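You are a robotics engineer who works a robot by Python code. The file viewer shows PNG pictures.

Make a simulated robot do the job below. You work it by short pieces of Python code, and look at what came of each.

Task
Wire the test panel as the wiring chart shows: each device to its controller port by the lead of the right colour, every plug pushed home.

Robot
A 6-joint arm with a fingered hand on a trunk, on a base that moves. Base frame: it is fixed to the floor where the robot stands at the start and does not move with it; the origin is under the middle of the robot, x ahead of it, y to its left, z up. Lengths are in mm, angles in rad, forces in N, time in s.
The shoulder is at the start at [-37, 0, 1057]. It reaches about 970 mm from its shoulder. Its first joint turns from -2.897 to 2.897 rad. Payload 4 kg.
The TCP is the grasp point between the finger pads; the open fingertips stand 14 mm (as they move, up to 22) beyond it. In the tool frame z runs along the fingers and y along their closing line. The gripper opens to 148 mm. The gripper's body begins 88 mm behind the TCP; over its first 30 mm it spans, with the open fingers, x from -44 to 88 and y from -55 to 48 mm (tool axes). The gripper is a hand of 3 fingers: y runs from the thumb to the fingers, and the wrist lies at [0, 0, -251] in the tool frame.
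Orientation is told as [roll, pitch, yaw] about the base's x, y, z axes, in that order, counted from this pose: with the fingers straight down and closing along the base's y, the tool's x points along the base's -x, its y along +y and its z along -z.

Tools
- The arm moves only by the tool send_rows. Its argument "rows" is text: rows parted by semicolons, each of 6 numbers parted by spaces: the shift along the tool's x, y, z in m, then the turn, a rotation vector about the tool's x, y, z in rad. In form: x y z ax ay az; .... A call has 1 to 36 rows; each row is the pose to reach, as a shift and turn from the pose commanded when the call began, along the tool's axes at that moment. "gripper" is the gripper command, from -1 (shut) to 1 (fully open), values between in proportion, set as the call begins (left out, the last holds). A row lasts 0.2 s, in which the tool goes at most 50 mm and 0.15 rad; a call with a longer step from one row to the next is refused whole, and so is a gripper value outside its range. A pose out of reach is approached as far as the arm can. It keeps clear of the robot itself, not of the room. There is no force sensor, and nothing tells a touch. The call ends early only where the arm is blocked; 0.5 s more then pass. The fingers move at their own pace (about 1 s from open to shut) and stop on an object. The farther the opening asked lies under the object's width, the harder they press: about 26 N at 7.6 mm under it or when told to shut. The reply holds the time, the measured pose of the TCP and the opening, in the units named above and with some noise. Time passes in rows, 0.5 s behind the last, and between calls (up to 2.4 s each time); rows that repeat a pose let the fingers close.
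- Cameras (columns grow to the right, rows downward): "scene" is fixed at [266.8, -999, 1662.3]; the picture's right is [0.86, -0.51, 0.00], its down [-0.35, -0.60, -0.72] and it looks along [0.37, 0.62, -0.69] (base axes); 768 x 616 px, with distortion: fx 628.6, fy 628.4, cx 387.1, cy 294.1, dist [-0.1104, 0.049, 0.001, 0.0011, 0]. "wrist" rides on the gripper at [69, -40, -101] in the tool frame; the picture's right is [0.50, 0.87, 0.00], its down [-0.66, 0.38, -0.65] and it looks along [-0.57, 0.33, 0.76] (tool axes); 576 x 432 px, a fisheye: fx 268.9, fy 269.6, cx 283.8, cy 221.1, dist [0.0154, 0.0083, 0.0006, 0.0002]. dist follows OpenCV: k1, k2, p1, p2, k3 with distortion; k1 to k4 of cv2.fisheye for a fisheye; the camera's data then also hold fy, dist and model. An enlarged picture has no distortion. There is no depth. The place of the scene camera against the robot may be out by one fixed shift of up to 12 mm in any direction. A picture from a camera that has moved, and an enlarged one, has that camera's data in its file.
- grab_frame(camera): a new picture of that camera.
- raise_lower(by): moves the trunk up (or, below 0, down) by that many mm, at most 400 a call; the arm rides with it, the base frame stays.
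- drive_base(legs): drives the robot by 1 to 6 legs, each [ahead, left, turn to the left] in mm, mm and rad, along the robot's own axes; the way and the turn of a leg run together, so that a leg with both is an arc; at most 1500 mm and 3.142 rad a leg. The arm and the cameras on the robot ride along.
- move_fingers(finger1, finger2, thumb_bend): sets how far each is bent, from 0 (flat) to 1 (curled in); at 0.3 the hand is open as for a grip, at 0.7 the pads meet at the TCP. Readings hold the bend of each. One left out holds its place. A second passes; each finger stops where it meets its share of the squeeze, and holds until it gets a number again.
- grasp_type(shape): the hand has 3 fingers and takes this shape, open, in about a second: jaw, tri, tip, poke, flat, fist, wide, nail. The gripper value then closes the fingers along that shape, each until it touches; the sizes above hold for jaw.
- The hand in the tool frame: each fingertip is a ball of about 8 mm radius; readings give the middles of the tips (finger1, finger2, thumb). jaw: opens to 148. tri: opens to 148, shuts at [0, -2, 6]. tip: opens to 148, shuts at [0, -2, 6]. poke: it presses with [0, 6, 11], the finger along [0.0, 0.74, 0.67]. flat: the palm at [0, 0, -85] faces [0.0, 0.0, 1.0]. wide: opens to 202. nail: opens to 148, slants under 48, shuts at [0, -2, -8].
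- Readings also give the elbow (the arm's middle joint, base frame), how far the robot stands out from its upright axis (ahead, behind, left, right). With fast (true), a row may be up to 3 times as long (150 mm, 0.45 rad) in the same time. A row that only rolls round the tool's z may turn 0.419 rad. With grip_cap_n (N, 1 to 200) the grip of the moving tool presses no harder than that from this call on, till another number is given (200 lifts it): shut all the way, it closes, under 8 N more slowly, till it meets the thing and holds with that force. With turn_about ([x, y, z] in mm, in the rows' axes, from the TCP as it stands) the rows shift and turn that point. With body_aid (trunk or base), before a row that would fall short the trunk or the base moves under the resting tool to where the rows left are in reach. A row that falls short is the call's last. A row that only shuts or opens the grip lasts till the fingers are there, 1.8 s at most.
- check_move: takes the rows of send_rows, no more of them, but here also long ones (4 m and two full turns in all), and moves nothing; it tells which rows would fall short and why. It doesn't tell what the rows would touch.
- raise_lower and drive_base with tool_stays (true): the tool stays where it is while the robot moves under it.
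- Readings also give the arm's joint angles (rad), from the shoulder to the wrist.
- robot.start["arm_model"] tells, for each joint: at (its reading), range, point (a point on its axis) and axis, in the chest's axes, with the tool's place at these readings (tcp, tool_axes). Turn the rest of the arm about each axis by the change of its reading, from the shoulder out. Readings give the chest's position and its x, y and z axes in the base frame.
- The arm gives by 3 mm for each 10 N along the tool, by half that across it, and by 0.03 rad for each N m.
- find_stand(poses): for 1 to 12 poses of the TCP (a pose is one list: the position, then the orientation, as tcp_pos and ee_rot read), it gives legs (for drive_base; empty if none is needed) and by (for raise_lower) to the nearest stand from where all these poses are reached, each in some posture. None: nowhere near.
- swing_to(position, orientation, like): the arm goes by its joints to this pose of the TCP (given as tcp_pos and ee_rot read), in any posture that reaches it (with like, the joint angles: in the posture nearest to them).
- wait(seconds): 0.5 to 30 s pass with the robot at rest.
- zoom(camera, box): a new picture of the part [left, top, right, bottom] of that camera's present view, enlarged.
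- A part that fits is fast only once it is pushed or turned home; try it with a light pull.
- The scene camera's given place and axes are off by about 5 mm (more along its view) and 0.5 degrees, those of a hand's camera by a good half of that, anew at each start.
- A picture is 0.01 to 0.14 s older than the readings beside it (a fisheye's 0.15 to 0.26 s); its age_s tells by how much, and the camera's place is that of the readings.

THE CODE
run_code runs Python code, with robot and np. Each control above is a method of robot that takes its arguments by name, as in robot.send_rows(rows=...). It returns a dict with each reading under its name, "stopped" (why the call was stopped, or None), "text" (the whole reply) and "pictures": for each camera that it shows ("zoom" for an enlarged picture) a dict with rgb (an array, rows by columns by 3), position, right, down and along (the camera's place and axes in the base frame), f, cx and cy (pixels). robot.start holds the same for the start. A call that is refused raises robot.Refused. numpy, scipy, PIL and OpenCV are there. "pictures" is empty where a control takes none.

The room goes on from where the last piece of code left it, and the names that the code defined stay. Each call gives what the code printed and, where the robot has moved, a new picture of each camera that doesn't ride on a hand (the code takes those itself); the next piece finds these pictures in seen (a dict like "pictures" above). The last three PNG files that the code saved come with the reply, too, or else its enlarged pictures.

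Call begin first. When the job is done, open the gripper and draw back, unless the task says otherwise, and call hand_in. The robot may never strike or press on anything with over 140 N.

Request:
begin()

```text
The code runs in /workdir/runs/start0.
t: 0.0
tcp_pos: [298.2, -175.2, 1130.1]
ee_rot: [0.0, 0.001, -0.001]
width: 147.4
shape: jaw
bend: [0.3, 0.3, 0.3]
fingertips: [[70.6, 40.7, 6.5], [-70.8, 40.8, 6.0], [-0.2, -82.6, 6.3]]
joint angles: [0.567, -0.166, 0.0, 1.84, 0.098, 1.318, -2.155]
elbow: [8.8, 13.0, 1430.7]
trunk travel left (down, up): [-209.0, 108.0]
robot x, y, heading: [-1.5, 1.6, 0.002]
stands out: [381.0, 307.0, 356.0, 265.0]
chest position: [-66.3, 0.3, 1062.3]
chest axes: [[0.9845, 0.0, -0.1754], [0.0, 1.0, 0.0], [0.1754, 0.0, 0.9845]]
at 0 s; pictures: scene
```

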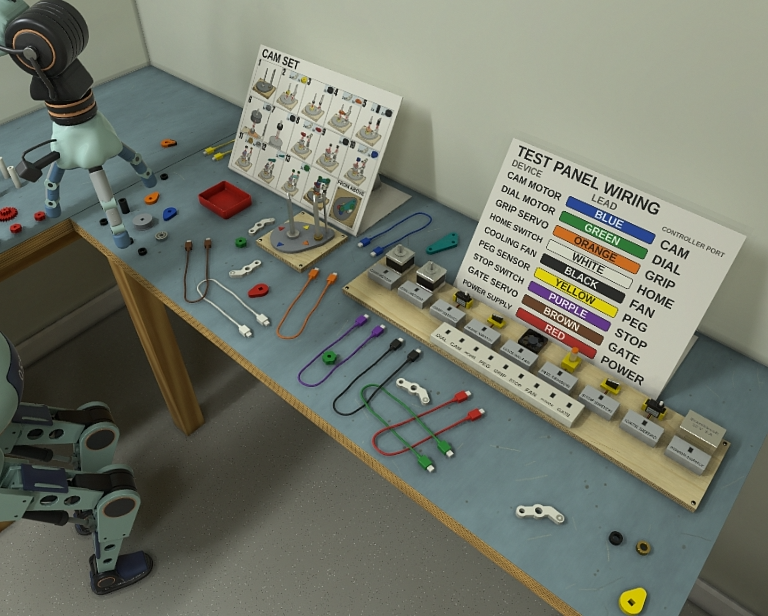

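```python
import json
print({k:(v if k!='pictures' else None) for k,v in robot.start.items()})
from PIL import Image
def save(p,name):
    Image.fromarray(p['rgb']).save(name)
r=robot.zoom(camera='scene',box=[450,130,760,400]); save(r['pictures']['zoom'],'z1.png')
print({k:v for k,v in r['pictures']['zoom'].items() if k!='rgb'}, r['pictures']['zoom']['rgb'].shape)
r=robot.zoom(camera='scene',box=[340,230,560,410]); save(r['pictures']['zoom'],'z2.png')
r=robot.zoom(camera='scene',box=[510,330,740,515]); save(r['pictures']['zoom'],'z3.png')
```

```text
{'stopped': None, 'text': 't: 0.0\ntcp_pos: [298.2, -175.2, 1130.1]\nee_rot: [0.0, 0.001, -0.001]\nwidth: 147.4\nshape: jaw\nbend: [0.3, 0.3, 0.3]\nfingertips: [[70.6, 40.7, 6.5], [-70.8, 40.8, 6.0], [-0.2, -82.6, 6.3]]\njoint angles: [0.567, -0.166, 0.0, 1.84, 0.098, 1.318, -2.155]\nelbow: [8.8, 13.0, 1430.7]\ntrunk travel left (down, up): [-209.0, 108.0]\nrobot x, y, heading: [-1.5, 1.6, 0.002]\nstands out: [381.0, 307.0, 356.0, 265.0]\nchest position: [-66.3, 0.3, 1062.3]\nchest axes: [[0.9845, 0.0, -0.1754], [0.0, 1.0, 0.0], [0.1754, 0.0, 0.9845]]', 't': 0.0, 'tcp_pos': [298.2, -175.2, 1130.1], 'ee_rot': [0.0, 0.001, -0.001], 'width': 147.4, 'shape': 'jaw', 'bend': [0.3, 0.3, 0.3], 'fingertips': [[70.6, 40.7, 6.5], [-70.8, 40.8, 6.0], [-0.2, -82.6, 6.3]], 'joint angles': [0.567, -0.166, 0.0, 1.84, 0.098, 1.318, -2.155], 'elbow': [8.8, 13.0, 1430.7], 'trunk travel left (down, up)': [-209.0, 108.0], 'robot x, y, heading': [-1.5, 1.6, 0.002], 'stands out': [381.0, 307.0, 356.0, 265.0], 'chest position': [-66.3, 0.3, 1062.3], 'chest axes': [[0.9845, 0.0, -0.1754], [0.0, 1.0, 0.0], [0.1754, 0.0, 0.9845]], 'pictures': None, 'arm_model': {'at': [0.56758, -0.16493, 0.0, 1.84045, 0.09721, 1.31807, -2.15548], 'range': [[-2.86234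, 2.86234], [-1.46608, 2.05949], [0.0, 0.0], [0.03491, 2.56563], [-2.86234, 2.86234], [-2.00713, 2.00713], [-3.00197, 3.00197]], 'point': [[30.0, 0.0, -167.5], [30.0, 0.0, 0.0], [14.4, 9.9, 110.8], [9.8, 12.9, 375.6], [105.9, -48.4, 401.8], [303.0, -174.0, 377.3], [315.2, -174.0, 308.4]], 'axis': [[0.0, 0.0, -1.0], [0.5375, 0.8432, 0.0], [0.0, 0.0, 0.0], [0.5375, 0.8432, 0.0], [0.8386, -0.5346, -0.1044], [0.5435, 0.8338, 0.0966], [0.1754, -0.0003, -0.9845]], 'slides': [False, False, False, False, False, False, False], 'tcp': [346.9, -174.1, 130.5], 'tool_axes': [[-0.9845, 0.0002, -0.1754], [0.0002, 1.0, -0.0003], [0.1754, -0.0003, -0.9845]]}}
{'position': array([ 266.8, -999. , 1662.3]), 'right': array([ 0.8595, -0.5111,  0.    ]), 'down': array([-0.355 , -0.5971, -0.7194]), 'along': array([ 0.3676,  0.6183, -0.6946]), 'f': 1376.0, 'cx': -109.4, 'cy': 374.6, 'age_s': 0.044} (614, 768, 3)
at 0 s; pictures: z1.png, z2.png, z3.png
```

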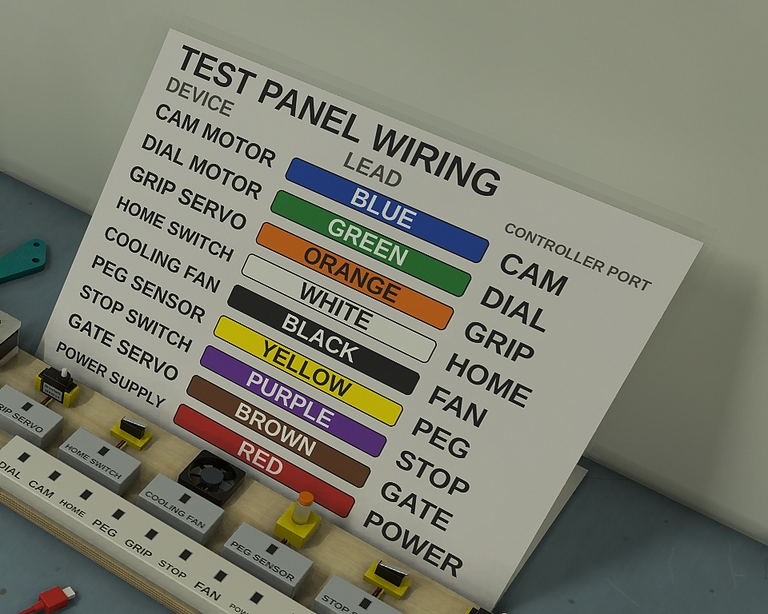

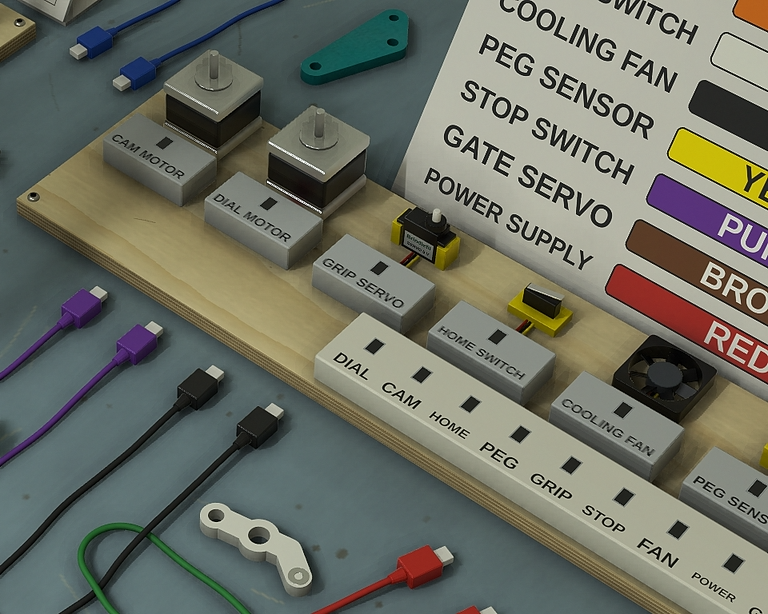

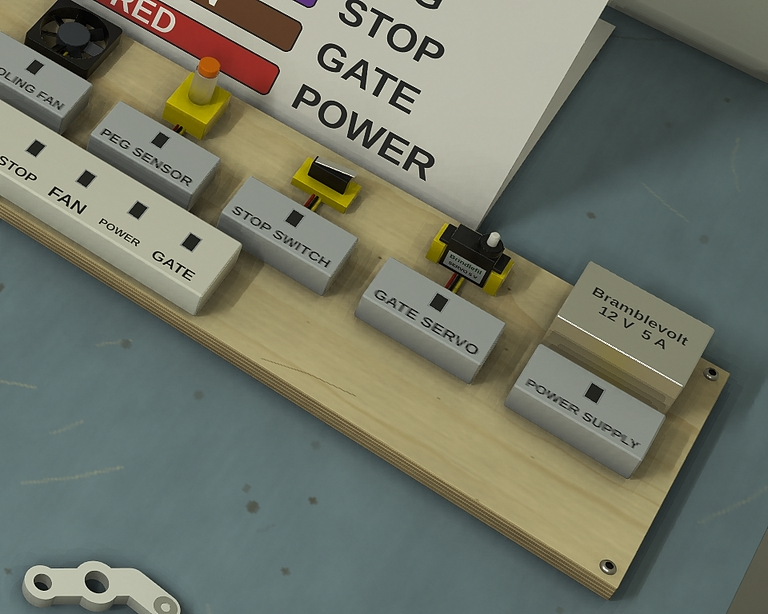

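```python
r=robot.zoom(camera='scene',box=[290,300,500,480]); save(r['pictures']['zoom'],'z1.png')
r=robot.zoom(camera='scene',box=[165,200,385,370]); save(r['pictures']['zoom'],'z2.png')
r=robot.zoom(camera='scene',box=[120,90,300,240]); save(r['pictures']['zoom'],'z3.png')
```

```text
at 0 s; pictures: z1.png, z2.png, z3.png
```

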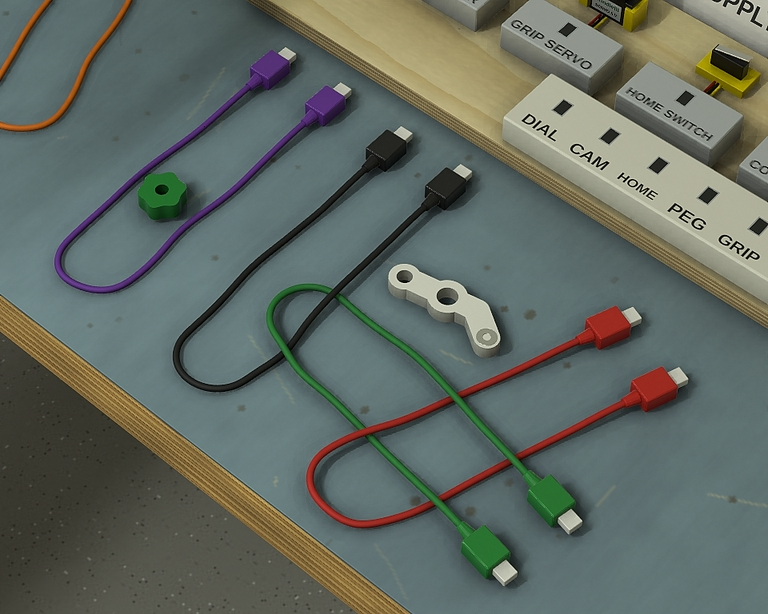

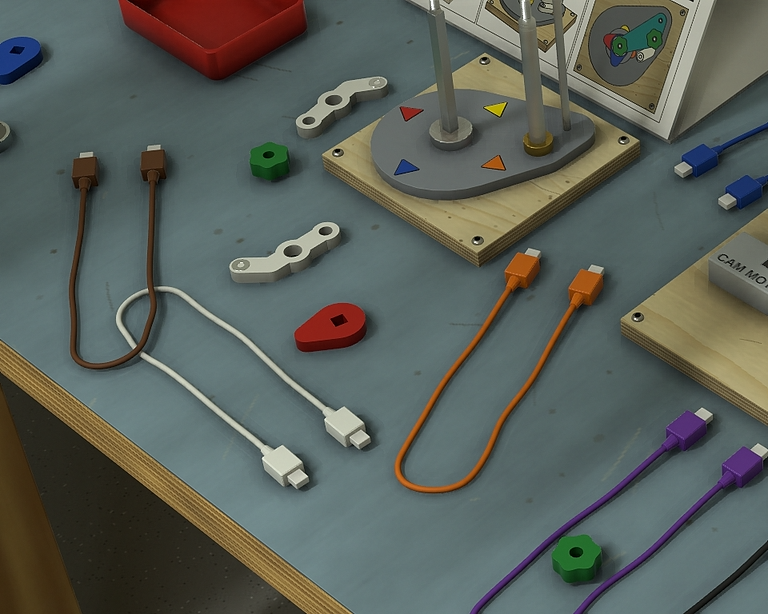

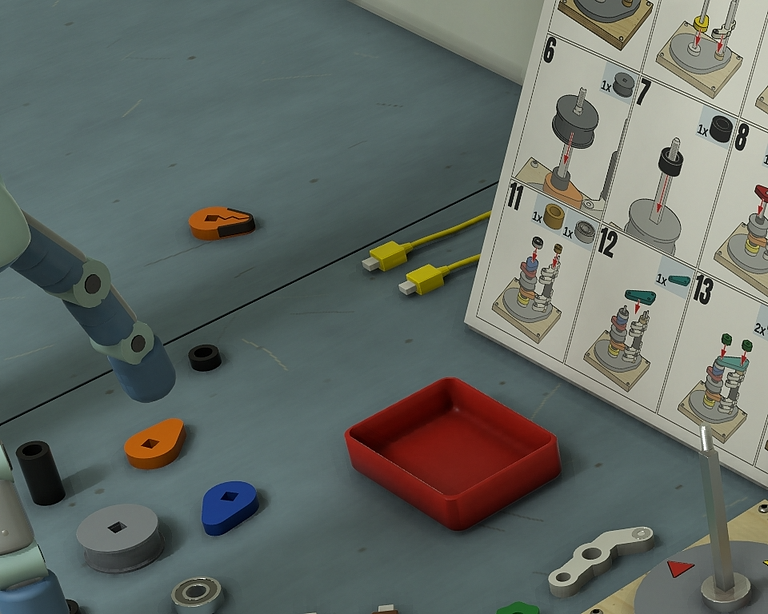

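```python
import cv2, time, os
from scipy.spatial.transform import Rotation as Rot
np.set_printoptions(precision=3, suppress=True, linewidth=160)
r=robot.grab_frame(camera='wrist')
print(r['text'])
p=r['pictures']['wrist']; print({k:v for k,v in p.items() if k!='rgb'})
save(p,'w.png')
r2=robot.grab_frame(camera='scene'); print({k:v for k,v in r2['pictures']['scene'].items() if k!='rgb'})
print(os.getcwd(), os.listdir('.'))
```

```text
taken
{'position': array([ 228.3, -214.4, 1233.7]), 'right': array([-0.499,  0.867, -0.001]), 'down': array([0.655, 0.377, 0.655]), 'along': array([ 0.568,  0.326, -0.756]), 'f': 268.9, 'cx': 283.8, 'cy': 221.1, 'fy': 269.6, 'dist': array([0.015, 0.008, 0.001, 0.   ]), 'model': 'fisheye', 'age_s': 0.167}
{'position': array([ 266.8, -999. , 1662.3]), 'right': array([ 0.86 , -0.511,  0.   ]), 'down': array([-0.355, -0.597, -0.719]), 'along': array([ 0.368,  0.618, -0.695]), 'f': 628.6, 'cx': 387.1, 'cy': 294.1, 'fy': 628.4, 'dist': array([-0.11 ,  0.049,  0.001,  0.001,  0.   ]), 'model': 'radial', 'age_s': 0.044}
/workdir/runs/start0 ['now.json', '.link', '.new', '.mark', 'w.png', '.shown', 'z3.png', 'z1.png', 'printed.txt', 'pics', 'z2.png']
at 0 s; pictures: w.png
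```

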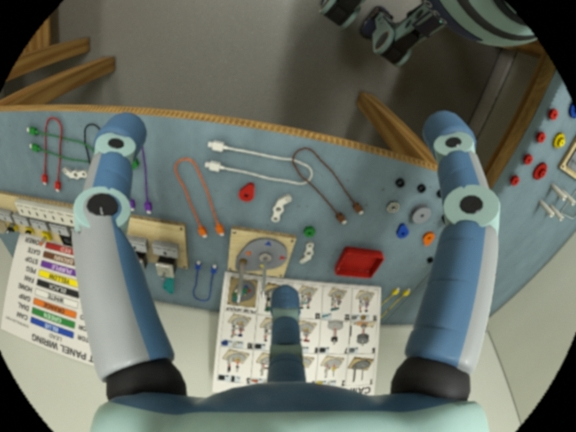

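```python
lib = r'''
import numpy as np, cv2, time
from PIL import Image, ImageDraw
from scipy.spatial.transform import Rotation as Rot
np.set_printoptions(precision=3, suppress=True, linewidth=160)
R0=np.diag([-1.,1.,-1.])
def rpy2R(rpy): return Rot.from_euler('xyz',rpy).as_matrix()@R0
def R2rpy(R): return Rot.from_matrix(R@R0.T).as_euler('xyz')
def unit(v): v=np.asarray(v,float); return v/np.linalg.norm(v)
def camR(p):
    M=np.array([p['right'],p['down'],p['along']],float).T
    U,_,Vt=np.linalg.svd(M); return U@Vt
def ray(p,uv):
    uv=np.array(uv,float).reshape(-1,1,2)
    K=np.array([[p['f'],0,p['cx']],[0,p.get('fy',p['f']),p['cy']],[0,0,1.]])
    m=p.get('model')
    if m=='fisheye':
        x=(uv[:,0,0]-K[0,2])/K[0,0]; y=(uv[:,0,1]-K[1,2])/K[1,1]
        td=np.hypot(x,y); k=np.array(p['dist'],float); th=td.copy()
        for _ in range(20): th=td/(1+k[0]*th**2+k[1]*th**4+k[2]*th**6+k[3]*th**8)
        s=np.sin(th)/np.maximum(td,1e-12)
        d=np.c_[x*s,y*s,np.cos(th)]
    else:
        D=np.array(p['dist'],float) if m else np.zeros(5)
        n=cv2.undistortPoints(uv,K,D).reshape(-1,2)
        d=np.c_[n,np.ones(len(n))]; d/=np.linalg.norm(d,axis=1)[:,None]
    d=d@camR(p).T
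    return d[0] if len(d)==1 else d
def proj(p,X):
    X=np.array(X,float).reshape(-1,3)
    c=(X-np.array(p['position']))@camR(p)
    m=p.get('model'); fx=p['f']; fy=p.get('fy',fx)
    if m=='fisheye':
        r=np.hypot(c[:,0],c[:,1]); th=np.arctan2(r,c[:,2]); k=p['dist']
        td=th*(1+k[0]*th**2+k[1]*th**4+k[2]*th**6+k[3]*th**8)
        x=c[:,0]/np.maximum(r,1e-12)*td; y=c[:,1]/np.maximum(r,1e-12)*td
    else:
        x=c[:,0]/c[:,2]; y=c[:,1]/c[:,2]
        if m:
            k1,k2,p1,p2,k3=p['dist']; r2=x*x+y*y; f=1+k1*r2+k2*r2**2+k3*r2**3
            x,y=x*f+2*p1*x*y+p2*(r2+2*x*x), y*f+p1*(r2+2*y*y)+2*p2*x*y
    o=np.c_[fx*x+p['cx'],fy*y+p['cy']]
    return o[0] if len(o)==1 else o
def onz(p,uv,z):
    d=ray(p,uv); o=np.array(p['position'],float)
    if d.ndim==1: return o+d*(z-o[2])/d[2]
    return o+d*((z-o[2])/d[:,2])[:,None]
def tri(obs):
    A=np.zeros((3,3)); b=np.zeros(3)
    for p,uv in obs:
        d=ray(p,uv); M=np.eye(3)-np.outer(d,d); A+=M; b+=M@np.array(p['position'])
    X=np.linalg.solve(A,b)
    res=[float(np.linalg.norm(np.cross(X-p['position'],ray(p,uv)))) for p,uv in obs]
    return X,np.round(res,2)
def save(p,name,scale=1):
    a=p['rgb'] if isinstance(p,dict) else p
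    im=Image.fromarray(a)
    if scale!=1: im=im.resize((int(im.width*scale),int(im.height*scale)),Image.BICUBIC)
    im.save(name)
def ortho(p,x0,x1,y0,y1,z,res=1.0,grid=50):
    # top view: up = +x, left = +y
    xs=np.arange(x1,x0,-res); ys=np.arange(y1,y0,-res)
    Y,X=np.meshgrid(ys,xs)
    uv=proj(p,np.c_[X.ravel(),Y.ravel(),np.full(X.size,z)]).reshape(X.shape+(2,)).astype(np.float32)
    im=cv2.remap(p['rgb'],uv[...,0],uv[...,1],cv2.INTER_CUBIC)
    if grid:
        im=np.ascontiguousarray(im)
        for x in np.arange(np.ceil(x0/grid)*grid,x1,grid):
            r=int(round((x1-x)/res)); cv2.line(im,(0,r),(8,r),(255,255,0),1); cv2.putText(im,str(int(x)),(10,r+4),0,0.4,(255,255,0),1)
            for y in np.arange(np.ceil(y0/grid)*grid,y1,grid):
                c=int(round((y1-y)/res)); cv2.drawMarker(im,(c,r),(255,255,0),cv2.MARKER_CROSS,5,1)
        for y in np.arange(np.ceil(y0/grid)*grid,y1,grid):
            c=int(round((y1-y)/res)); cv2.putText(im,str(int(y)),(c-14,12),0,0.4,(255,255,0),1)
    return im
'''
open('lib.py','w').write(lib); exec(lib)
S0=r2['pictures']['scene']; W0=p
for a,b in [((313,273),(220,231)),((332,279),(203,232)),((263,320),(215,166)),((246,332),(218,147)),((189,245),(359,207)),((208,244),(340,218)),((241,243),(309,231))]:
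    print(tri([(S0,a),(W0,b)]))
```

```text
(array([ 607.053, -145.043,  844.06 ]), array([0.99, 0.99]))
(array([ 633.044, -174.812,  839.358]), array([0.9, 0.9]))
(array([ 475.426, -207.28 ,  838.112]), array([1.17, 1.17]))
(array([ 439.165, -216.691,  836.355]), array([2.57, 2.57]))
(array([420.474,  58.206, 847.204]), array([1.88, 1.88]))
(array([456.825,  39.958, 849.526]), array([0.14, 0.14]))
(array([516.739,   8.777, 847.57 ]), array([0.7, 0.7]))
at 0 s; pictures: none, as the robot has not moved
```

```python
save(ortho(S0,350,1050,-1000,-200,842,res=0.8),'o1.png')
save(ortho(S0,300,1000,-350,450,842,res=0.8),'o2.png')
```

```text
at 0 s; pictures: o1.png, o2.png
```

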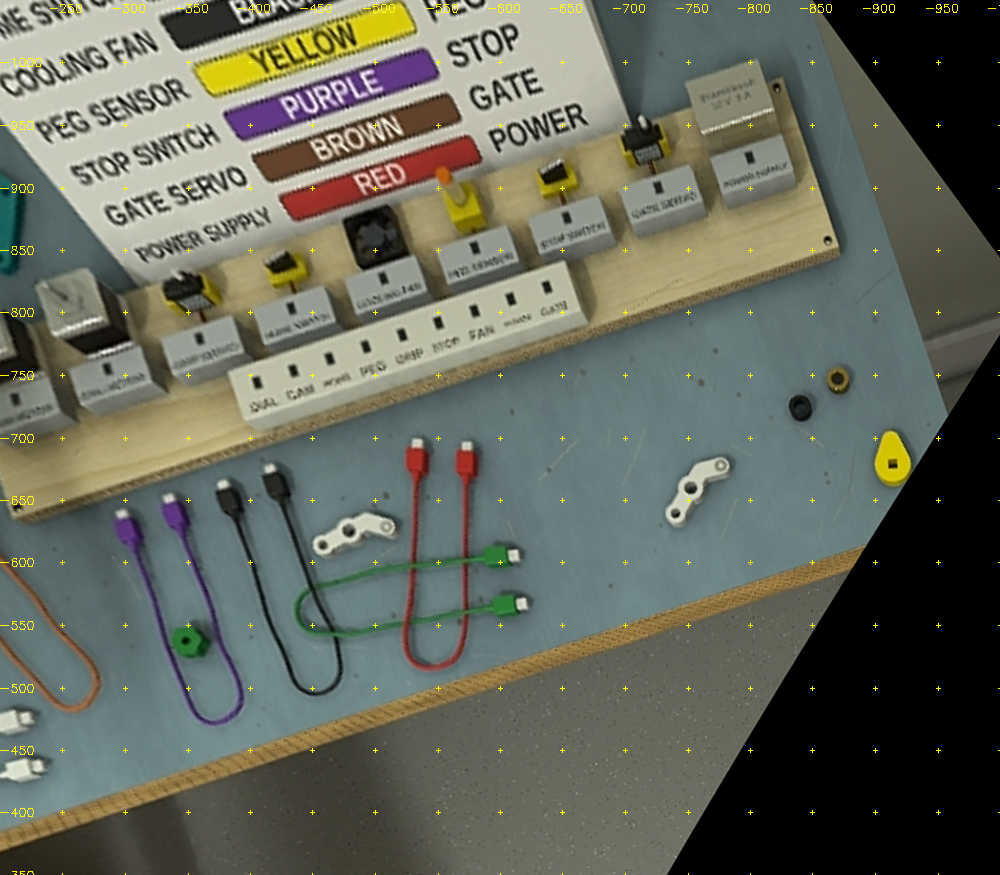

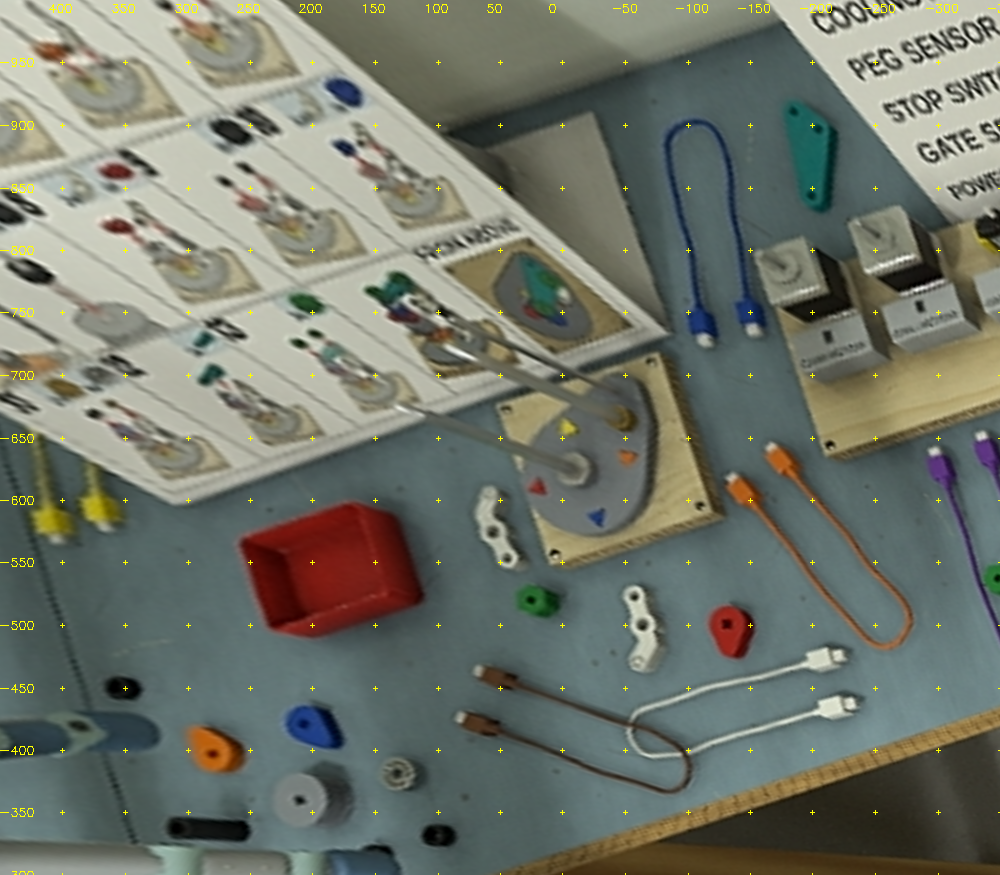

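```python
Z='0 0 0 0 0 0'
def hold(n=1): return ';'.join([Z]*n)
ims=[]
for shp in ['jaw','tri','tip','nail']:
    r=robot.grasp_type(shape=shp); print(shp,r['width'],r['bend'],r['fingertips'])
    for g in [0,-0.4,-0.6,-0.75,-0.85,-1]:
        r=robot.send_rows(rows=hold(2),gripper=g); print('  ',g,r['width'],r['bend'],r['fingertips'], list(r['pictures'].keys()))
        if g==-0.75:
            ims.append(robot.grab_frame(camera='wrist')['pictures']['wrist']['rgb'])
            ims.append(cv2.resize(robot.zoom(camera='scene',box=[0,80,220,260])['pictures']['zoom']['rgb'],(576,432)))
save(np.vstack([np.hstack(ims[0:2]),np.hstack(ims[2:4])]),'a.png')
save(np.vstack([np.hstack(ims[4:6]),np.hstack(ims[6:8])]),'b.png')
print(r['text'])
```

```text
jaw 147.4 [0.3, 0.3, 0.3] [[70.6, 40.7, 6.5], [-70.8, 40.8, 6.0], [-0.2, -82.6, 6.3]]
   0 72.9 [0.5, 0.5, 0.5] [[38.1, 21.7, 5.7], [-38.4, 21.9, 6.2], [0.4, -45.4, 6.1]] []
   -0.4 44.7 [0.59, 0.59, 0.58] [[24.3, 15.0, 5.0], [-24.8, 14.9, 4.7], [0.5, -30.3, 6.6]] []
   -0.6 29.4 [0.63, 0.63, 0.62] [[18.6, 11.1, 6.0], [-19.4, 11.1, 6.4], [-0.2, -23.2, 5.9]] []
   -0.75 18.6 [0.65, 0.65, 0.65] [[14.8, 8.1, 6.5], [-15.0, 7.8, 6.2], [0.3, -16.8, 5.7]] []
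   -0.85 11.1 [0.71, 0.71, 0.67] [[7.6, 3.7, 2.2], [-7.0, 3.4, 2.2], [-0.1, -9.6, 4.5]] []
   -1 0.0 [0.71, 0.71, 0.7] [[5.1, 2.9, 4.9], [-4.1, 2.8, 4.5], [-0.4, -5.0, 5.3]] []
tri 137.3 [0.33, 0.33, 0.33] [[65.9, 38.2, 8.3], [-65.5, 38.1, 7.9], [-0.1, -75.6, 7.9]]
   0 73.5 [0.5, 0.5, 0.5] [[38.8, 21.8, 5.8], [-39.1, 22.0, 5.0], [-0.5, -44.2, 6.4]] []
   -0.4 44.3 [0.59, 0.59, 0.58] [[26.0, 14.4, 6.6], [-26.3, 14.3, 5.6], [-0.8, -29.6, 5.8]] []
   -0.6 28.3 [0.64, 0.64, 0.62] [[16.3, 9.9, 5.2], [-17.2, 9.8, 5.1], [0.8, -21.7, 5.0]] []
   -0.75 17.3 [0.67, 0.67, 0.65] [[11.1, 6.5, 5.6], [-11.8, 7.0, 4.8], [-0.4, -15.7, 5.4]] []
   -0.85 12.4 [0.71, 0.71, 0.67] [[6.4, 3.4, 2.8], [-6.8, 3.7, 3.9], [-0.4, -9.4, 3.8]] []
   -1 0.2 [0.71, 0.71, 0.7] [[5.3, 3.3, 5.3], [-5.5, 3.4, 5.4], [-0.3, -5.8, 6.7]] []
tip 138.9 [0.33, 0.33, 0.32] [[66.4, 37.9, 7.9], [-66.0, 37.5, 8.5], [0.6, -76.1, 8.6]]
   0 73.9 [0.5, 0.5, 0.5] [[38.9, 21.7, 7.0], [-38.5, 21.5, 5.8], [0.6, -44.4, 6.1]] []
   -0.4 45.1 [0.58, 0.58, 0.58] [[25.7, 15.0, 5.7], [-26.2, 15.0, 5.8], [-0.1, -29.5, 5.0]] []
   -0.6 29.1 [0.63, 0.63, 0.63] [[19.2, 9.7, 5.2], [-18.8, 9.3, 4.5], [-0.3, -22.3, 6.4]] []
   -0.75 18.1 [0.65, 0.65, 0.65] [[14.9, 9.6, 5.8], [-14.9, 9.0, 5.8], [0.5, -17.1, 5.6]] []
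   -0.85 11.7 [0.68, 0.68, 0.66] [[10.9, 6.0, 6.3], [-11.3, 6.0, 5.5], [0.0, -13.0, 4.9]] []
   -1 0.0 [0.71, 0.71, 0.7] [[5.5, 3.0, 5.9], [-5.4, 2.7, 5.8], [-0.3, -6.4, 4.9]] []
nail 138.9 [0.33, 0.33, 0.32] [[65.8, 37.8, 8.2], [-66.6, 37.9, 7.7], [0.2, -74.9, 9.0]]
   0 72.4 [0.51, 0.51, 0.51] [[36.0, 21.9, 6.6], [-37.5, 21.8, 5.3], [-0.3, -44.2, 6.3]] []
   -0.4 46.5 [0.62, 0.62, 0.51] [[25.6, 15.3, -8.0], [-25.9, 15.5, -7.6], [-0.2, -29.9, -8.1]] []
   -0.6 27.6 [0.7, 0.7, 0.55] [[16.5, 10.4, -8.8], [-16.7, 10.0, -8.4], [0.1, -21.6, -9.4]] []
   -0.75 17.8 [0.71, 0.71, 0.58] [[14.9, 9.5, -7.7], [-15.2, 8.9, -8.1], [-0.5, -17.0, -8.2]] []
   -0.85 10.2 [0.74, 0.74, 0.61] [[8.9, 5.3, -10.3], [-9.3, 5.1, -10.1], [-0.5, -11.6, -8.7]] []
   -1 0.0 [0.75, 0.75, 0.65] [[4.7, 3.7, -9.6], [-5.7, 3.2, -8.3], [0.1, -6.0, -9.4]] []
t: 37.5
tcp_pos: [298.2, -175.2, 1130.1]
ee_rot: [0.0, 0.001, -0.001]
width: 0.0
shape: nail
bend: [0.75, 0.75, 0.65]
fingertips: [[4.7, 3.7, -9.6], [-5.7, 3.2, -8.3], [0.1, -6.0, -9.4]]
joint angles: [0.567, -0.166, 0.0, 1.84, 0.098, 1.318, -2.155]
elbow: [8.8, 13.0, 1430.7]
joints allow a turn about the tool's z of: [5.061, -0.698]
trunk travel left (down, up): [-209.0, 108.0]
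robot x, y, heading: [-1.5, 1.6, 0.002]
stands out: [356.0, 307.0, 356.0, 260.0]
chest position: [-66.3, 0.3, 1062.3]
chest axes: [[0.9845, 0.0, -0.1754], [0.0, 1.0, 0.0], [0.1754, 0.0, 0.9845]]
at 37 s; pictures: scene, a.png, b.png
```

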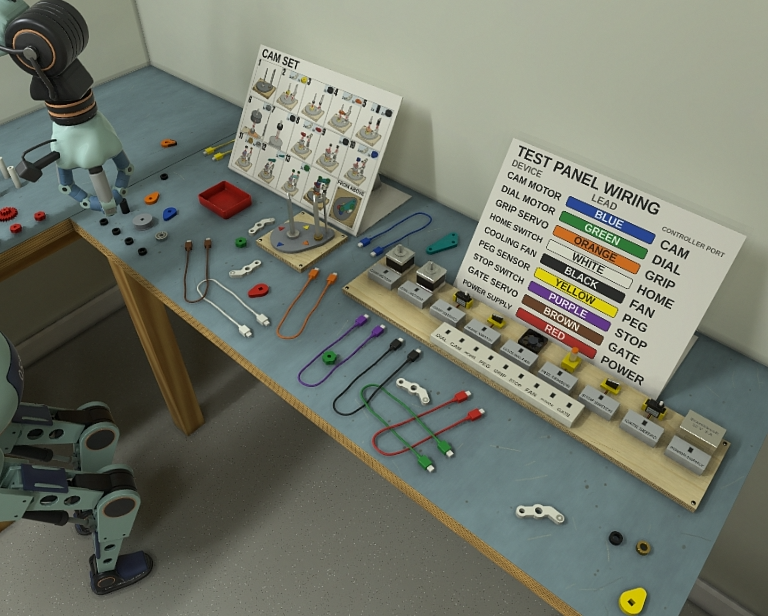

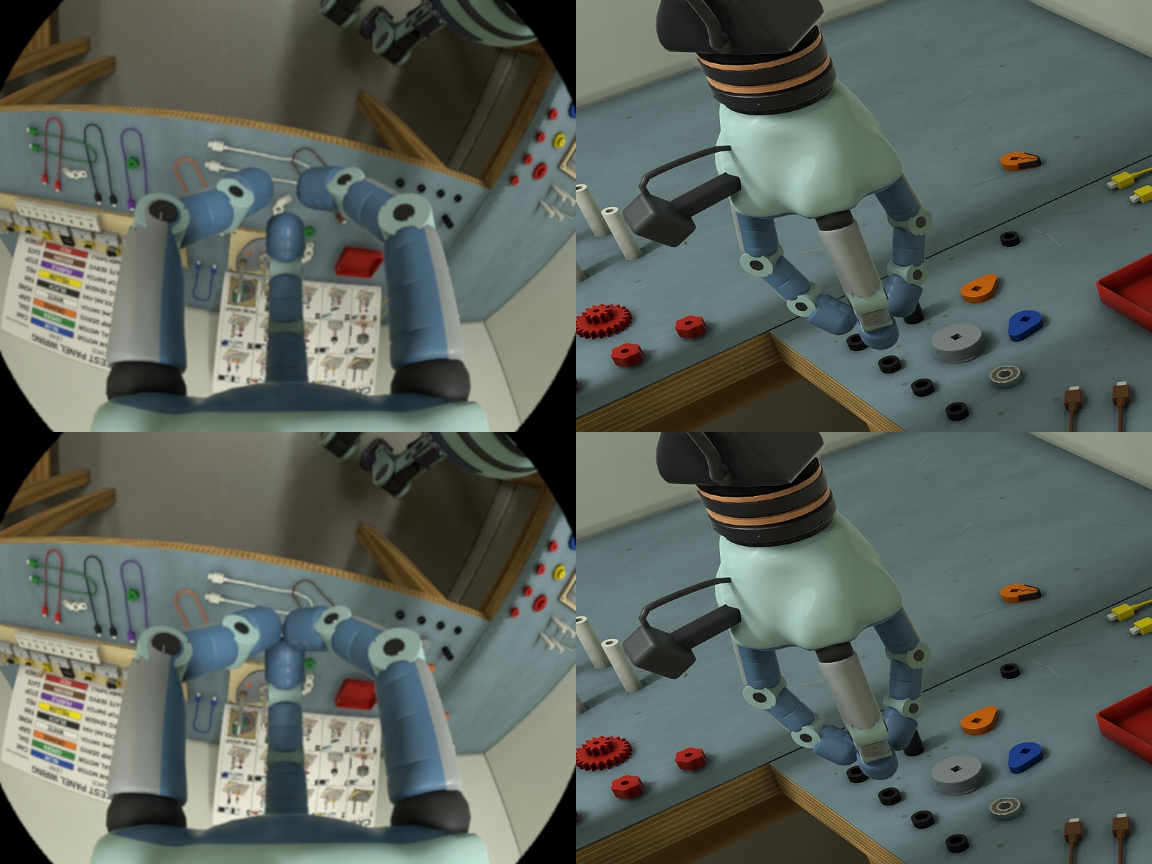

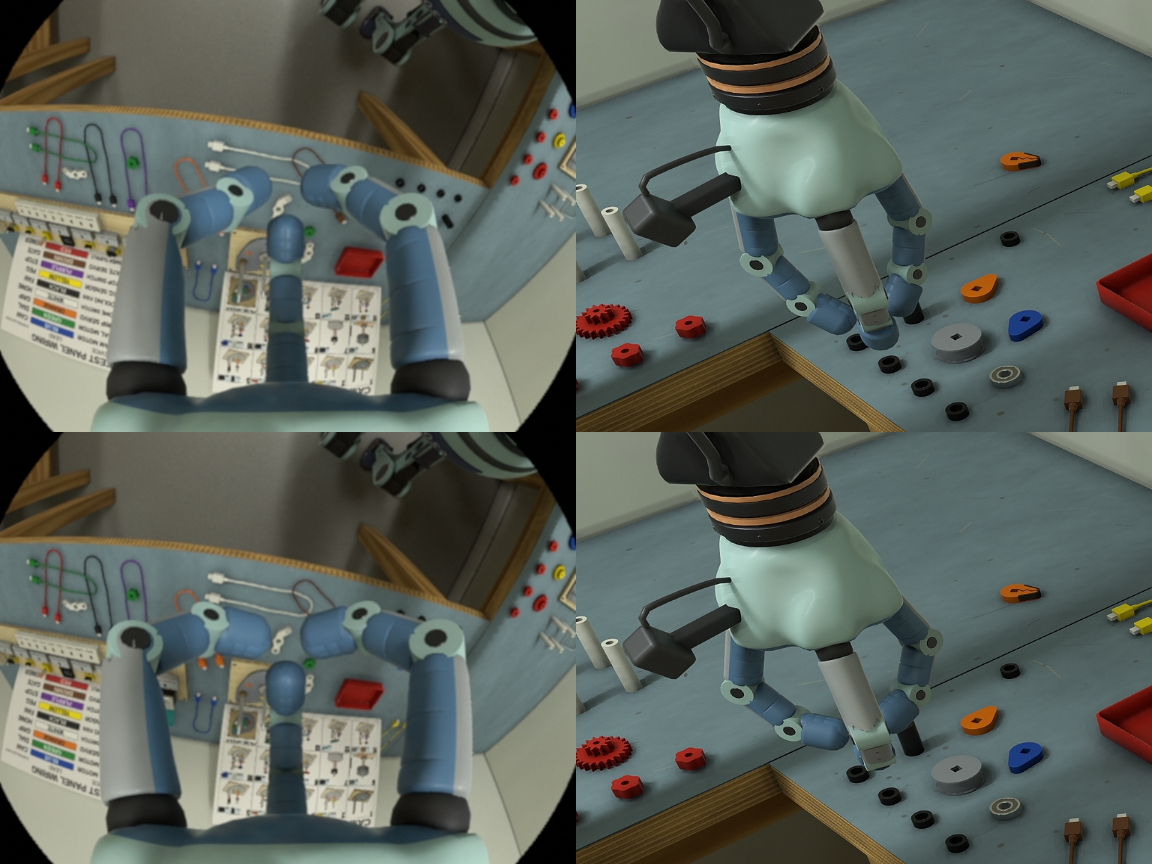

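```python
r=robot.grasp_type(shape='tip')
for b in [0.3,0.4,0.5,0.55,0.6,0.64,0.68,0.72,0.8,0.9]:
    r=robot.move_fingers(finger1=0.4,finger2=0.4,thumb_bend=b); print(b,r['width'],r['bend'],r['fingertips'])
r=robot.move_fingers(finger1=0.64,finger2=0.64,thumb_bend=0.6); print(r['width'],r['bend'],r['fingertips'])
r=robot.wait(seconds=1); print(r['width'],r['bend'],r['fingertips'])
z=robot.zoom(camera='wrist',box=[200,130,380,280])['pictures']['zoom']; save(z,'a.png'); print({k:v for k,v in z.items() if k!='rgb'},z['rgb'].shape)
z=robot.zoom(camera='scene',box=[30,130,160,235])['pictures']['zoom']; save(z,'b.png')
```

```text
0.3 111.3 [0.4, 0.4, 0.32] [[55.2, 32.6, 5.8], [-54.9, 31.7, 6.3], [-0.1, -80.7, 6.2]]
0.4 95.4 [0.4, 0.4, 0.4] [[55.2, 32.6, 5.8], [-54.9, 31.7, 6.3], [0.2, -62.8, 5.2]]
0.5 80.0 [0.4, 0.4, 0.5] [[55.2, 32.6, 5.8], [-54.9, 31.7, 6.3], [-0.3, -44.7, 5.9]]
0.55 72.7 [0.4, 0.4, 0.55] [[55.2, 32.6, 5.8], [-54.9, 31.7, 6.3], [0.1, -35.6, 5.5]]
0.6 66.0 [0.4, 0.4, 0.6] [[55.2, 32.6, 5.8], [-54.9, 31.7, 6.3], [-0.3, -27.2, 6.2]]
0.64 59.9 [0.4, 0.4, 0.64] [[55.2, 32.6, 5.8], [-54.9, 31.7, 6.3], [0.1, -19.5, 6.5]]
0.68 55.9 [0.4, 0.4, 0.68] [[55.2, 32.6, 5.8], [-54.9, 31.7, 6.3], [-0.1, -12.0, 5.4]]
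0.72 51.6 [0.4, 0.4, 0.71] [[55.2, 32.6, 5.8], [-54.9, 31.7, 6.3], [-1.0, -5.1, 4.0]]
0.8 46.1 [0.4, 0.4, 0.81] [[55.2, 32.6, 5.8], [-54.9, 31.7, 6.3], [0.1, 9.4, -5.9]]
0.9 50.5 [0.4, 0.4, 0.93] [[55.2, 32.6, 5.8], [-54.9, 31.7, 6.3], [0.1, 21.3, -26.8]]
18.5 [0.62, 0.62, 0.59] [[19.3, 10.6, 7.1], [-18.7, 10.9, 7.5], [0.4, -15.7, -3.4]]
24.6 [0.64, 0.64, 0.6] [[17.3, 9.6, 6.0], [-16.4, 10.0, 5.6], [-0.2, -26.3, 5.7]]
{'position': array([ 228.3, -214.4, 1233.7]), 'right': array([-0.499,  0.867, -0.001]), 'down': array([0.655, 0.377, 0.655]), 'along': array([ 0.568,  0.326, -0.756]), 'f': 797.9, 'cx': 266.6, 'cy': 341.7, 'age_s': 0.166} (576, 576, 3)
at 51 s; pictures: scene, a.png, b.png
```

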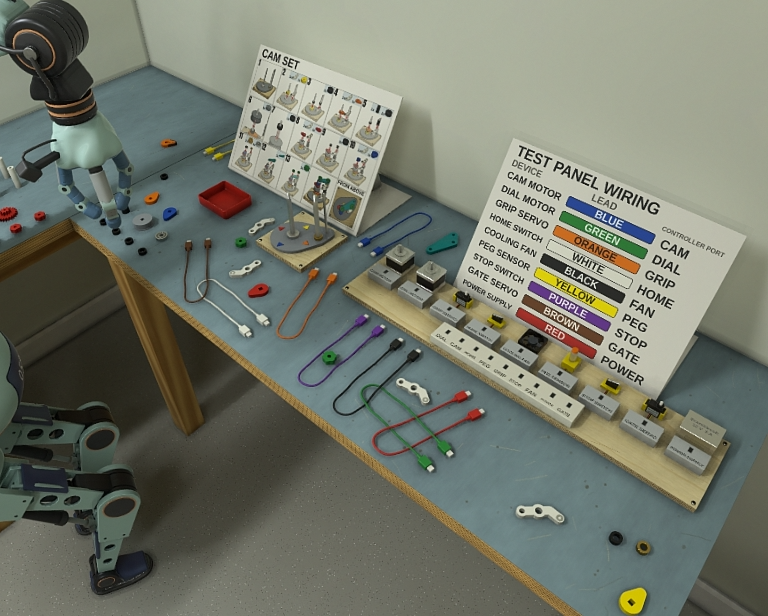

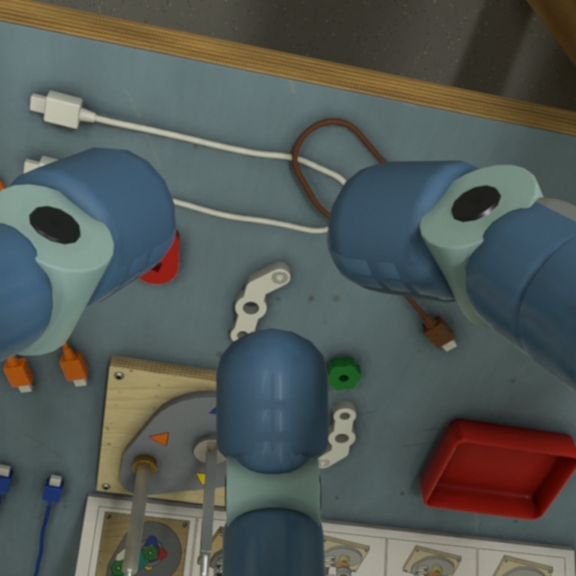

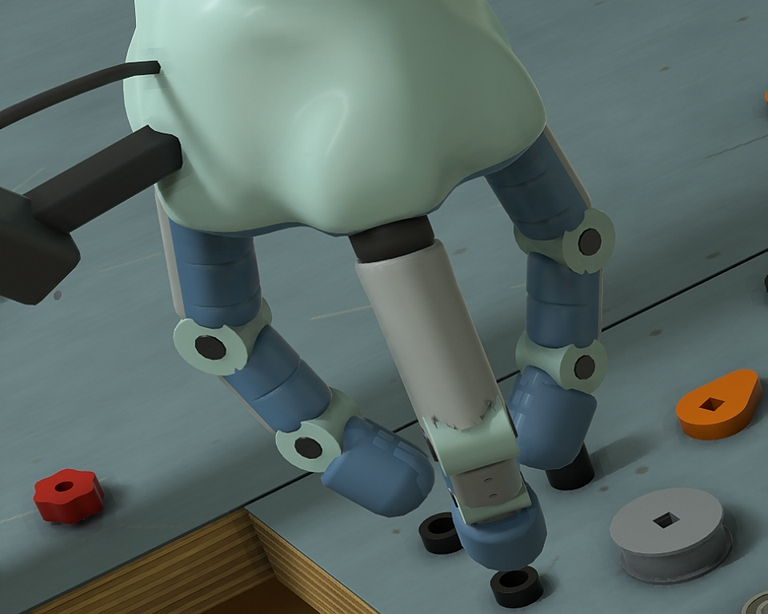

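```python
lib2 = r'''
Z='0 0 0 0 0 0'
def hold(n=1): return ';'.join([Z]*n)
PSI=0.311
U=np.array([np.cos(PSI),np.sin(PSI),0]); V=np.array([-np.sin(PSI),np.cos(PSI),0]); ZZ=np.array([0,0,1.])
PM=np.array([U,V,ZZ]).T
def W(u,v,z): return PM@np.array([u,v,z],float)
def P(X): return np.asarray(X,float)@PM
class St: pass
st=St(); st.r=None
def upd(r):
    if 'tcp_pos' in r: st.r=r
    if r.get('stopped'): print('STOPPED:',r['stopped'])
    return r
def pose():
    return np.array(st.r['tcp_pos'],float), rpy2R(st.r['ee_rot'])
def rotv(axis,ang): return Rot.from_rotvec(unit(axis)*ang).as_matrix()
def mkrows(p0,R0_,way,step=40,astep=0.12,ease=True):
    rows=[]; pa,Ra=p0,R0_
    for pb,Rb in way:
        pb=np.asarray(pb,float)
        rv=Rot.from_matrix(Ra.T@Rb).as_rotvec()
        n=int(max(1,np.ceil(np.linalg.norm(pb-pa)/step),np.ceil(np.linalg.norm(rv)/astep)))
        for i in range(1,n+1):
            s=i/n
            rows.append((pa+(pb-pa)*s, Ra@Rot.from_rotvec(rv*s).as_matrix()))
        pa,Ra=pb,Rb
    return rows
def fmt(p0,R0_,rows):
    out=[]
    for p,R in rows:
        d=R0_.T@(p-p0)/1000; rv=Rot.from_matrix(R0_.T@R).as_rotvec()
        out.append(' '.join('%.5f'%x for x in list(d)+list(rv)))
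    return ';'.join(out)
def path(way,step=40,astep=0.12,settle=0,**kw):
    p0,Rr=pose()
    rows=mkrows(p0,Rr,way,step,astep); rows+= [rows[-1]]*settle
    i=0
    while i<len(rows):
        j=i; 
        while j<len(rows) and j-i<36 and np.linalg.norm(Rot.from_matrix(Rr.T@rows[j][1]).as_rotvec())<2.8: j+=1
        r=upd(robot.send_rows(rows=fmt(p0,Rr,rows[i:j]),**kw))
        kw.pop('gripper',None)
        if r.get('stopped'): return r
        p0,Rr=rows[j-1]; i=j
    return r
def go(p,R=None,**kw):
    if R is None: R=pose()[1]
    return path([(np.asarray(p,float),R)],**kw)
def rel(du=0,dv=0,dz=0,**kw):
    p,R=pose(); return go(p+W(du,dv,dz),R,**kw)
def check(way):
    p0,Rr=pose(); r=robot.check_move(rows=fmt(p0,Rr,mkrows(p0,Rr,way,200,0.5))); return r['text']
def stat():
    r=st.r; p,R=pose()
    print('t',r['t'],'uvz',P(p).round(1),'rpy',r['ee_rot'],'q',r['joint angles'],'w',r['width'],'bend',r['bend'],'tips',r['fingertips'])
def wrist(): return robot.grab_frame(camera='wrist')['pictures']['wrist']
def scene(): return robot.grab_frame(camera='scene')['pictures']['scene']
def zoom(cam,box): return robot.zoom(camera=cam,box=[int(round(b)) for b in box])['pictures']['zoom']
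def orthoP(p,u0,u1,v0,v1,z,res=1.0,grid=50):
    us=np.arange(u1,u0,-res); vs=np.arange(v1,v0,-res)
    Y,X=np.meshgrid(vs,us)
    uv=proj(p,np.c_[X.ravel(),Y.ravel(),np.full(X.size,z)]@PM.T).reshape(X.shape+(2,)).astype(np.float32)
    im=np.ascontiguousarray(cv2.remap(p['rgb'],uv[...,0],uv[...,1],cv2.INTER_CUBIC))
    if grid:
        for x in np.arange(np.ceil(u0/grid)*grid,u1,grid):
            r=int(round((u1-x)/res)); cv2.putText(im,str(int(x)),(2,r+4),0,0.4,(255,255,0),1)
            for y in np.arange(np.ceil(v0/grid)*grid,v1,grid):
                c=int(round((v1-y)/res)); cv2.drawMarker(im,(c,r),(255,255,0),cv2.MARKER_CROSS,5,1)
        for y in np.arange(np.ceil(v0/grid)*grid,v1,grid):
            c=int(round((v1-y)/res)); cv2.putText(im,str(int(y)),(c-14,12),0,0.4,(255,255,0),1)
    return im
'''
open('lib2.py','w').write(lib2); exec(lib2)
upd(robot.grasp_type(shape='tip'))
r=upd(robot.drive_base(legs=[[-10,-150,0],[0,0,0.311],[30,-500,0]])); print(r['text'])
print(P(np.r_[r['robot x, y, heading'][:2],0]))
```

```text
t: 59.3
tcp_pos: [507.5, -694.4, 1130.8]
ee_rot: [0.0, 0.002, 0.311]
width: 148.1
shape: tip
bend: [0.3, 0.3, 0.3]
fingertips: [[71.0, 40.5, 5.5], [-71.0, 41.0, 5.9], [-0.3, -82.0, 5.9]]
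joint angles: [0.567, -0.164, 0.0, 1.84, 0.098, 1.318, -2.155]
elbow: [174.9, -606.9, 1428.4]
trunk travel left (down, up): [-209.0, 108.0]
robot x, y, heading: [170.6, -621.0, 0.309]
stands out: [382.0, 307.0, 357.0, 265.0]
chest position: [108.0, -639.8, 1062.6]
chest axes: [[0.9376, 0.3003, -0.1753], [-0.3051, 0.9523, -0.0004], [0.1669, 0.0539, 0.9845]]
[ -27.617 -643.415    0.   ]
at 59 s; pictures: scene
```

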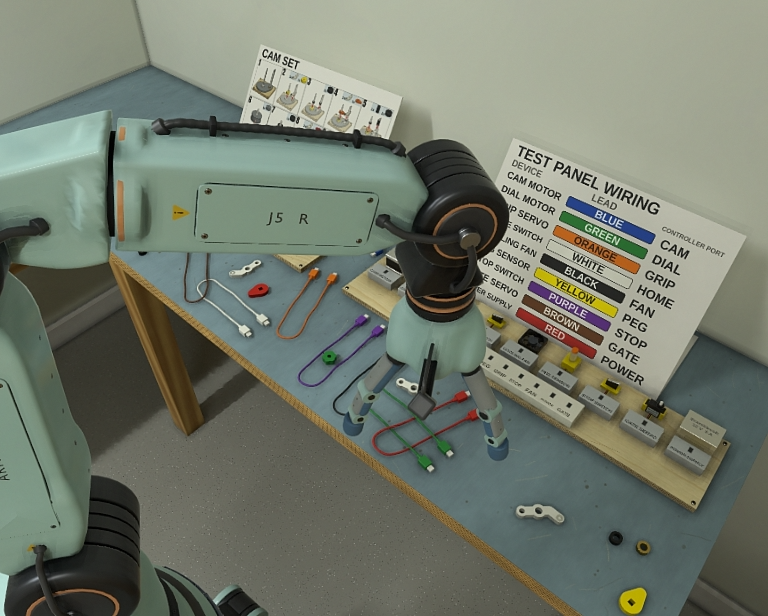

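```python
lib3 = r'''
AM=robot.start['arm_model']
JA=np.array(AM['at']); JR=np.array(AM['range']); JP=np.array(AM['point']); JX=np.array(AM['axis'])
def fk_ch(q):
    p=np.array(AM['tcp'],float); R=np.array(AM['tool_axes'],float).T
    pts=[JP[i].copy() for i in range(7)]
    for i in range(6,-1,-1):
        if i==2: continue
        M=Rot.from_rotvec(unit(JX[i])*(q[i]-JA[i])).as_matrix()
        p=JP[i]+M@(p-JP[i]); R=M@R
        for k in range(i+1,7): pts[k]=JP[i]+M@(pts[k]-JP[i])
    return p,R,pts
def chest():
    return np.array(st.r['chest position'],float), np.array(st.r['chest axes'],float).T
def fk(q,ch=None):
    c,C=ch or chest(); p,R,pts=fk_ch(q); return c+C@p, C@R, [c+C@x for x in pts]
def ik(p,R,q0=None,ch=None):
    from scipy.optimize import least_squares
    q0=np.array(st.r['joint angles'] if q0 is None else q0,float); idx=[0,1,3,4,5,6]
    def f(x):
        q=q0.copy(); q[idx]=x; pp,RR,_=fk(q,ch)
        return np.r_[(pp-p)/300,Rot.from_matrix(RR.T@R).as_rotvec()]
    s=least_squares(f,q0[idx],method='lm'); q=q0.copy(); q[idx]=s.x
    return q,float(np.linalg.norm(s.fun))
def ikpath(way,q0=None,ch=None,start=None):
    p0,Rr=start or pose(); q=q0; qs=[]
    for p,R in mkrows(p0,Rr,way,60,0.2):
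        q,e=ik(p,R,q,ch); qs.append(np.r_[q,e])
    return np.array(qs)
def Rdown(yaw): return rpy2R([0,0,PSI+yaw])
def rayzoom(cam,p,X,half):
    uv=proj(p,X); return zoom(cam,[uv[0]-half,uv[1]-half,uv[0]+half,uv[1]+half])
'''
open('lib3.py','w').write(lib3); exec(lib3)
print(fk(st.r['joint angles'])[:2], pose())
r=go(W(430,-720,1000),Rdown(0)); stat()
w=wrist(); save(w,'w.png',1.5)
p,R=pose(); print(R.T@(w['position']-p), R.T@camR(w))
```

```text
(array([ 508.453, -694.071, 1130.123]), array([[-0.952, -0.305,  0.   ],
       [-0.305,  0.952,  0.   ],
       [-0.   ,  0.   , -1.   ]])) (array([ 507.5, -694.4, 1130.8]), array([[-0.952, -0.306, -0.002],
       [-0.306,  0.952, -0.001],
       [ 0.002,  0.   , -1.   ]]))
t 60.9 uvz [ 430.4 -720.8  999.4] rpy [-0.002, 0.003, 0.309] q [0.169, 0.229, 0.0, 1.684, 0.031, 1.058, -1.752] w 148.1 bend [0.3, 0.3, 0.3] tips [[71.0, 40.5, 5.5], [-71.0, 41.0, 5.9], [-0.3, -82.0, 5.9]]
[  68.675  -40.419 -102.414] [[ 0.501 -0.655 -0.566]
 [ 0.866  0.379  0.327]
 [ 0.    -0.654  0.757]]
at 61 s; pictures: scene, w.png
```

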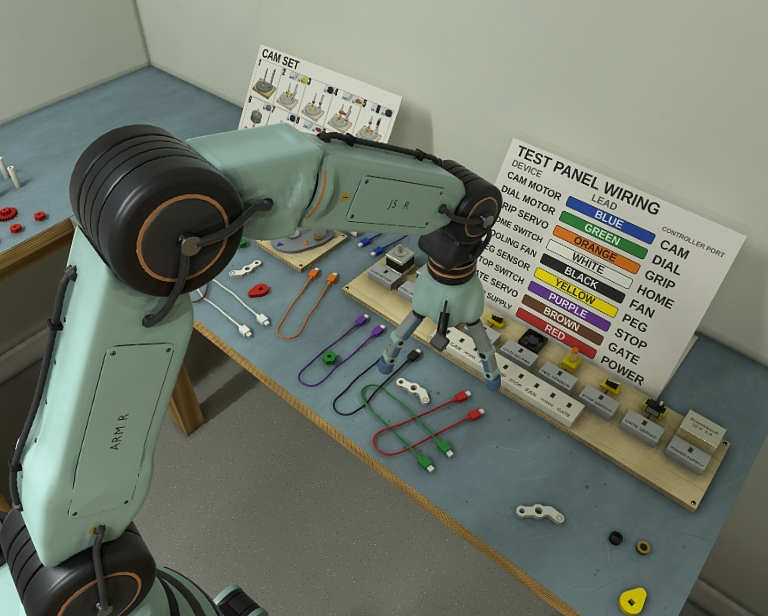

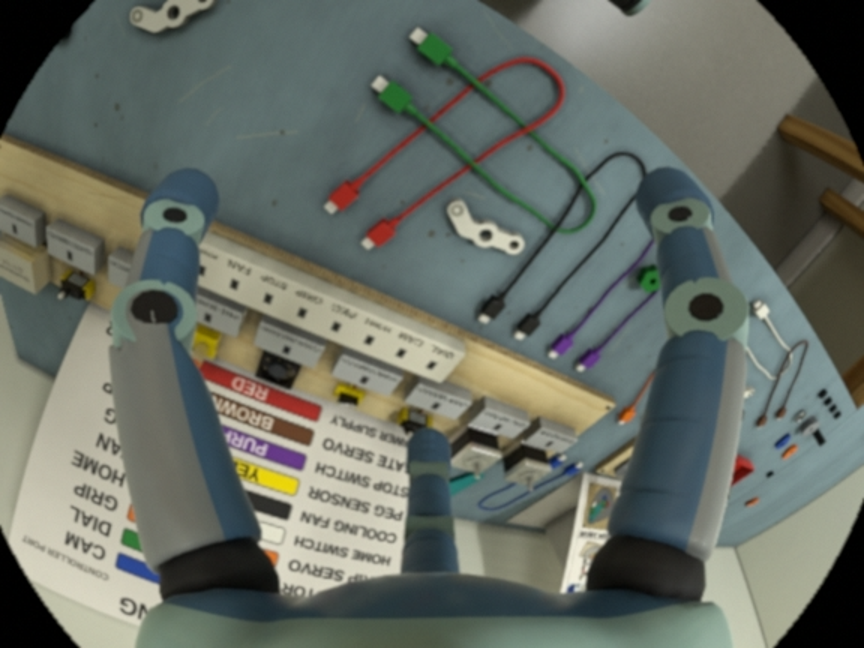

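```python
views=[]
def snap(X,half=100):
    upd(robot.wait(seconds=0.5))
    w=wrist(); z=rayzoom('wrist',w,X,half)
    d=dict(w=w,z=z,pose=pose(),q=st.r['joint angles']); views.append(d); return d
C0=W(548,-700,868)
for yaw,pos in [(0,(520,-720,950)),(-0.52,(500,-700,950)),(-1.4,(540,-680,950)),(-2.2,(550,-680,950)),(-3.0,(560,-690,960)),(0.6,(540,-740,950))]:
    if yaw==0.6: go(W(540,-700,960),Rdown(-1.2))
    go(W(*pos),Rdown(yaw)); snap(C0); stat()
save(np.vstack([np.hstack([v['z']['rgb'] for v in views[:3]]),np.hstack([v['z']['rgb'] for v in views[3:]])]),'a.png')
```

```text
t 62.4 uvz [ 520.1 -720.3  950.6] rpy [0.0, -0.004, 0.31] q [0.14, 0.501, 0.0, 1.374, 0.028, 1.089, -1.721] w 148.1 bend [0.3, 0.3, 0.3] tips [[71.0, 40.5, 5.5], [-71.0, 41.0, 5.9], [-0.3, -82.0, 5.9]]
t 64.2 uvz [ 500.1 -702.3  950.6] rpy [0.003, -0.001, -0.203] q [0.108, 0.443, 0.0, 1.473, 0.024, 1.047, -1.176] w 148.1 bend [0.3, 0.3, 0.3] tips [[71.0, 40.5, 5.5], [-71.0, 41.0, 5.9], [-0.3, -82.0, 5.9]]
t 66.6 uvz [ 540.  -677.4  949.2] rpy [-0.003, -0.006, -1.097] q [0.058, 0.548, 0.0, 1.286, 0.007, 1.134, -0.225] w 148.1 bend [0.3, 0.3, 0.3] tips [[71.0, 40.5, 5.5], [-71.0, 41.0, 5.9], [-0.3, -82.0, 5.9]]
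t 68.9 uvz [ 552.3 -679.9  951.2] rpy [0.0, 0.002, -1.882] q [0.065, 0.576, 0.0, 1.23, 0.016, 1.159, 0.552] w 148.1 bend [0.3, 0.3, 0.3] tips [[71.0, 40.5, 5.5], [-71.0, 41.0, 5.9], [-0.3, -82.0, 5.9]]
t 71.2 uvz [ 557.9 -689.9  959. ] rpy [-0.005, 0.0, -2.694] q [0.08, 0.595, 0.0, 1.171, 0.019, 1.201, 1.347] w 148.1 bend [0.3, 0.3, 0.3] tips [[71.0, 40.5, 5.5], [-71.0, 41.0, 5.9], [-0.3, -82.0, 5.9]]
t 78.9 uvz [ 541.4 -738.9  949.1] rpy [0.001, 0.001, 0.911] q [0.166, 0.569, 0.0, 1.251, 0.031, 1.148, -2.349] w 148.1 bend [0.3, 0.3, 0.3] tips [[71.0, 40.5, 5.5], [-71.0, 41.0, 5.9], [-0.3, -82.0, 5.9]]
at 79 s; pictures: scene, a.png
```

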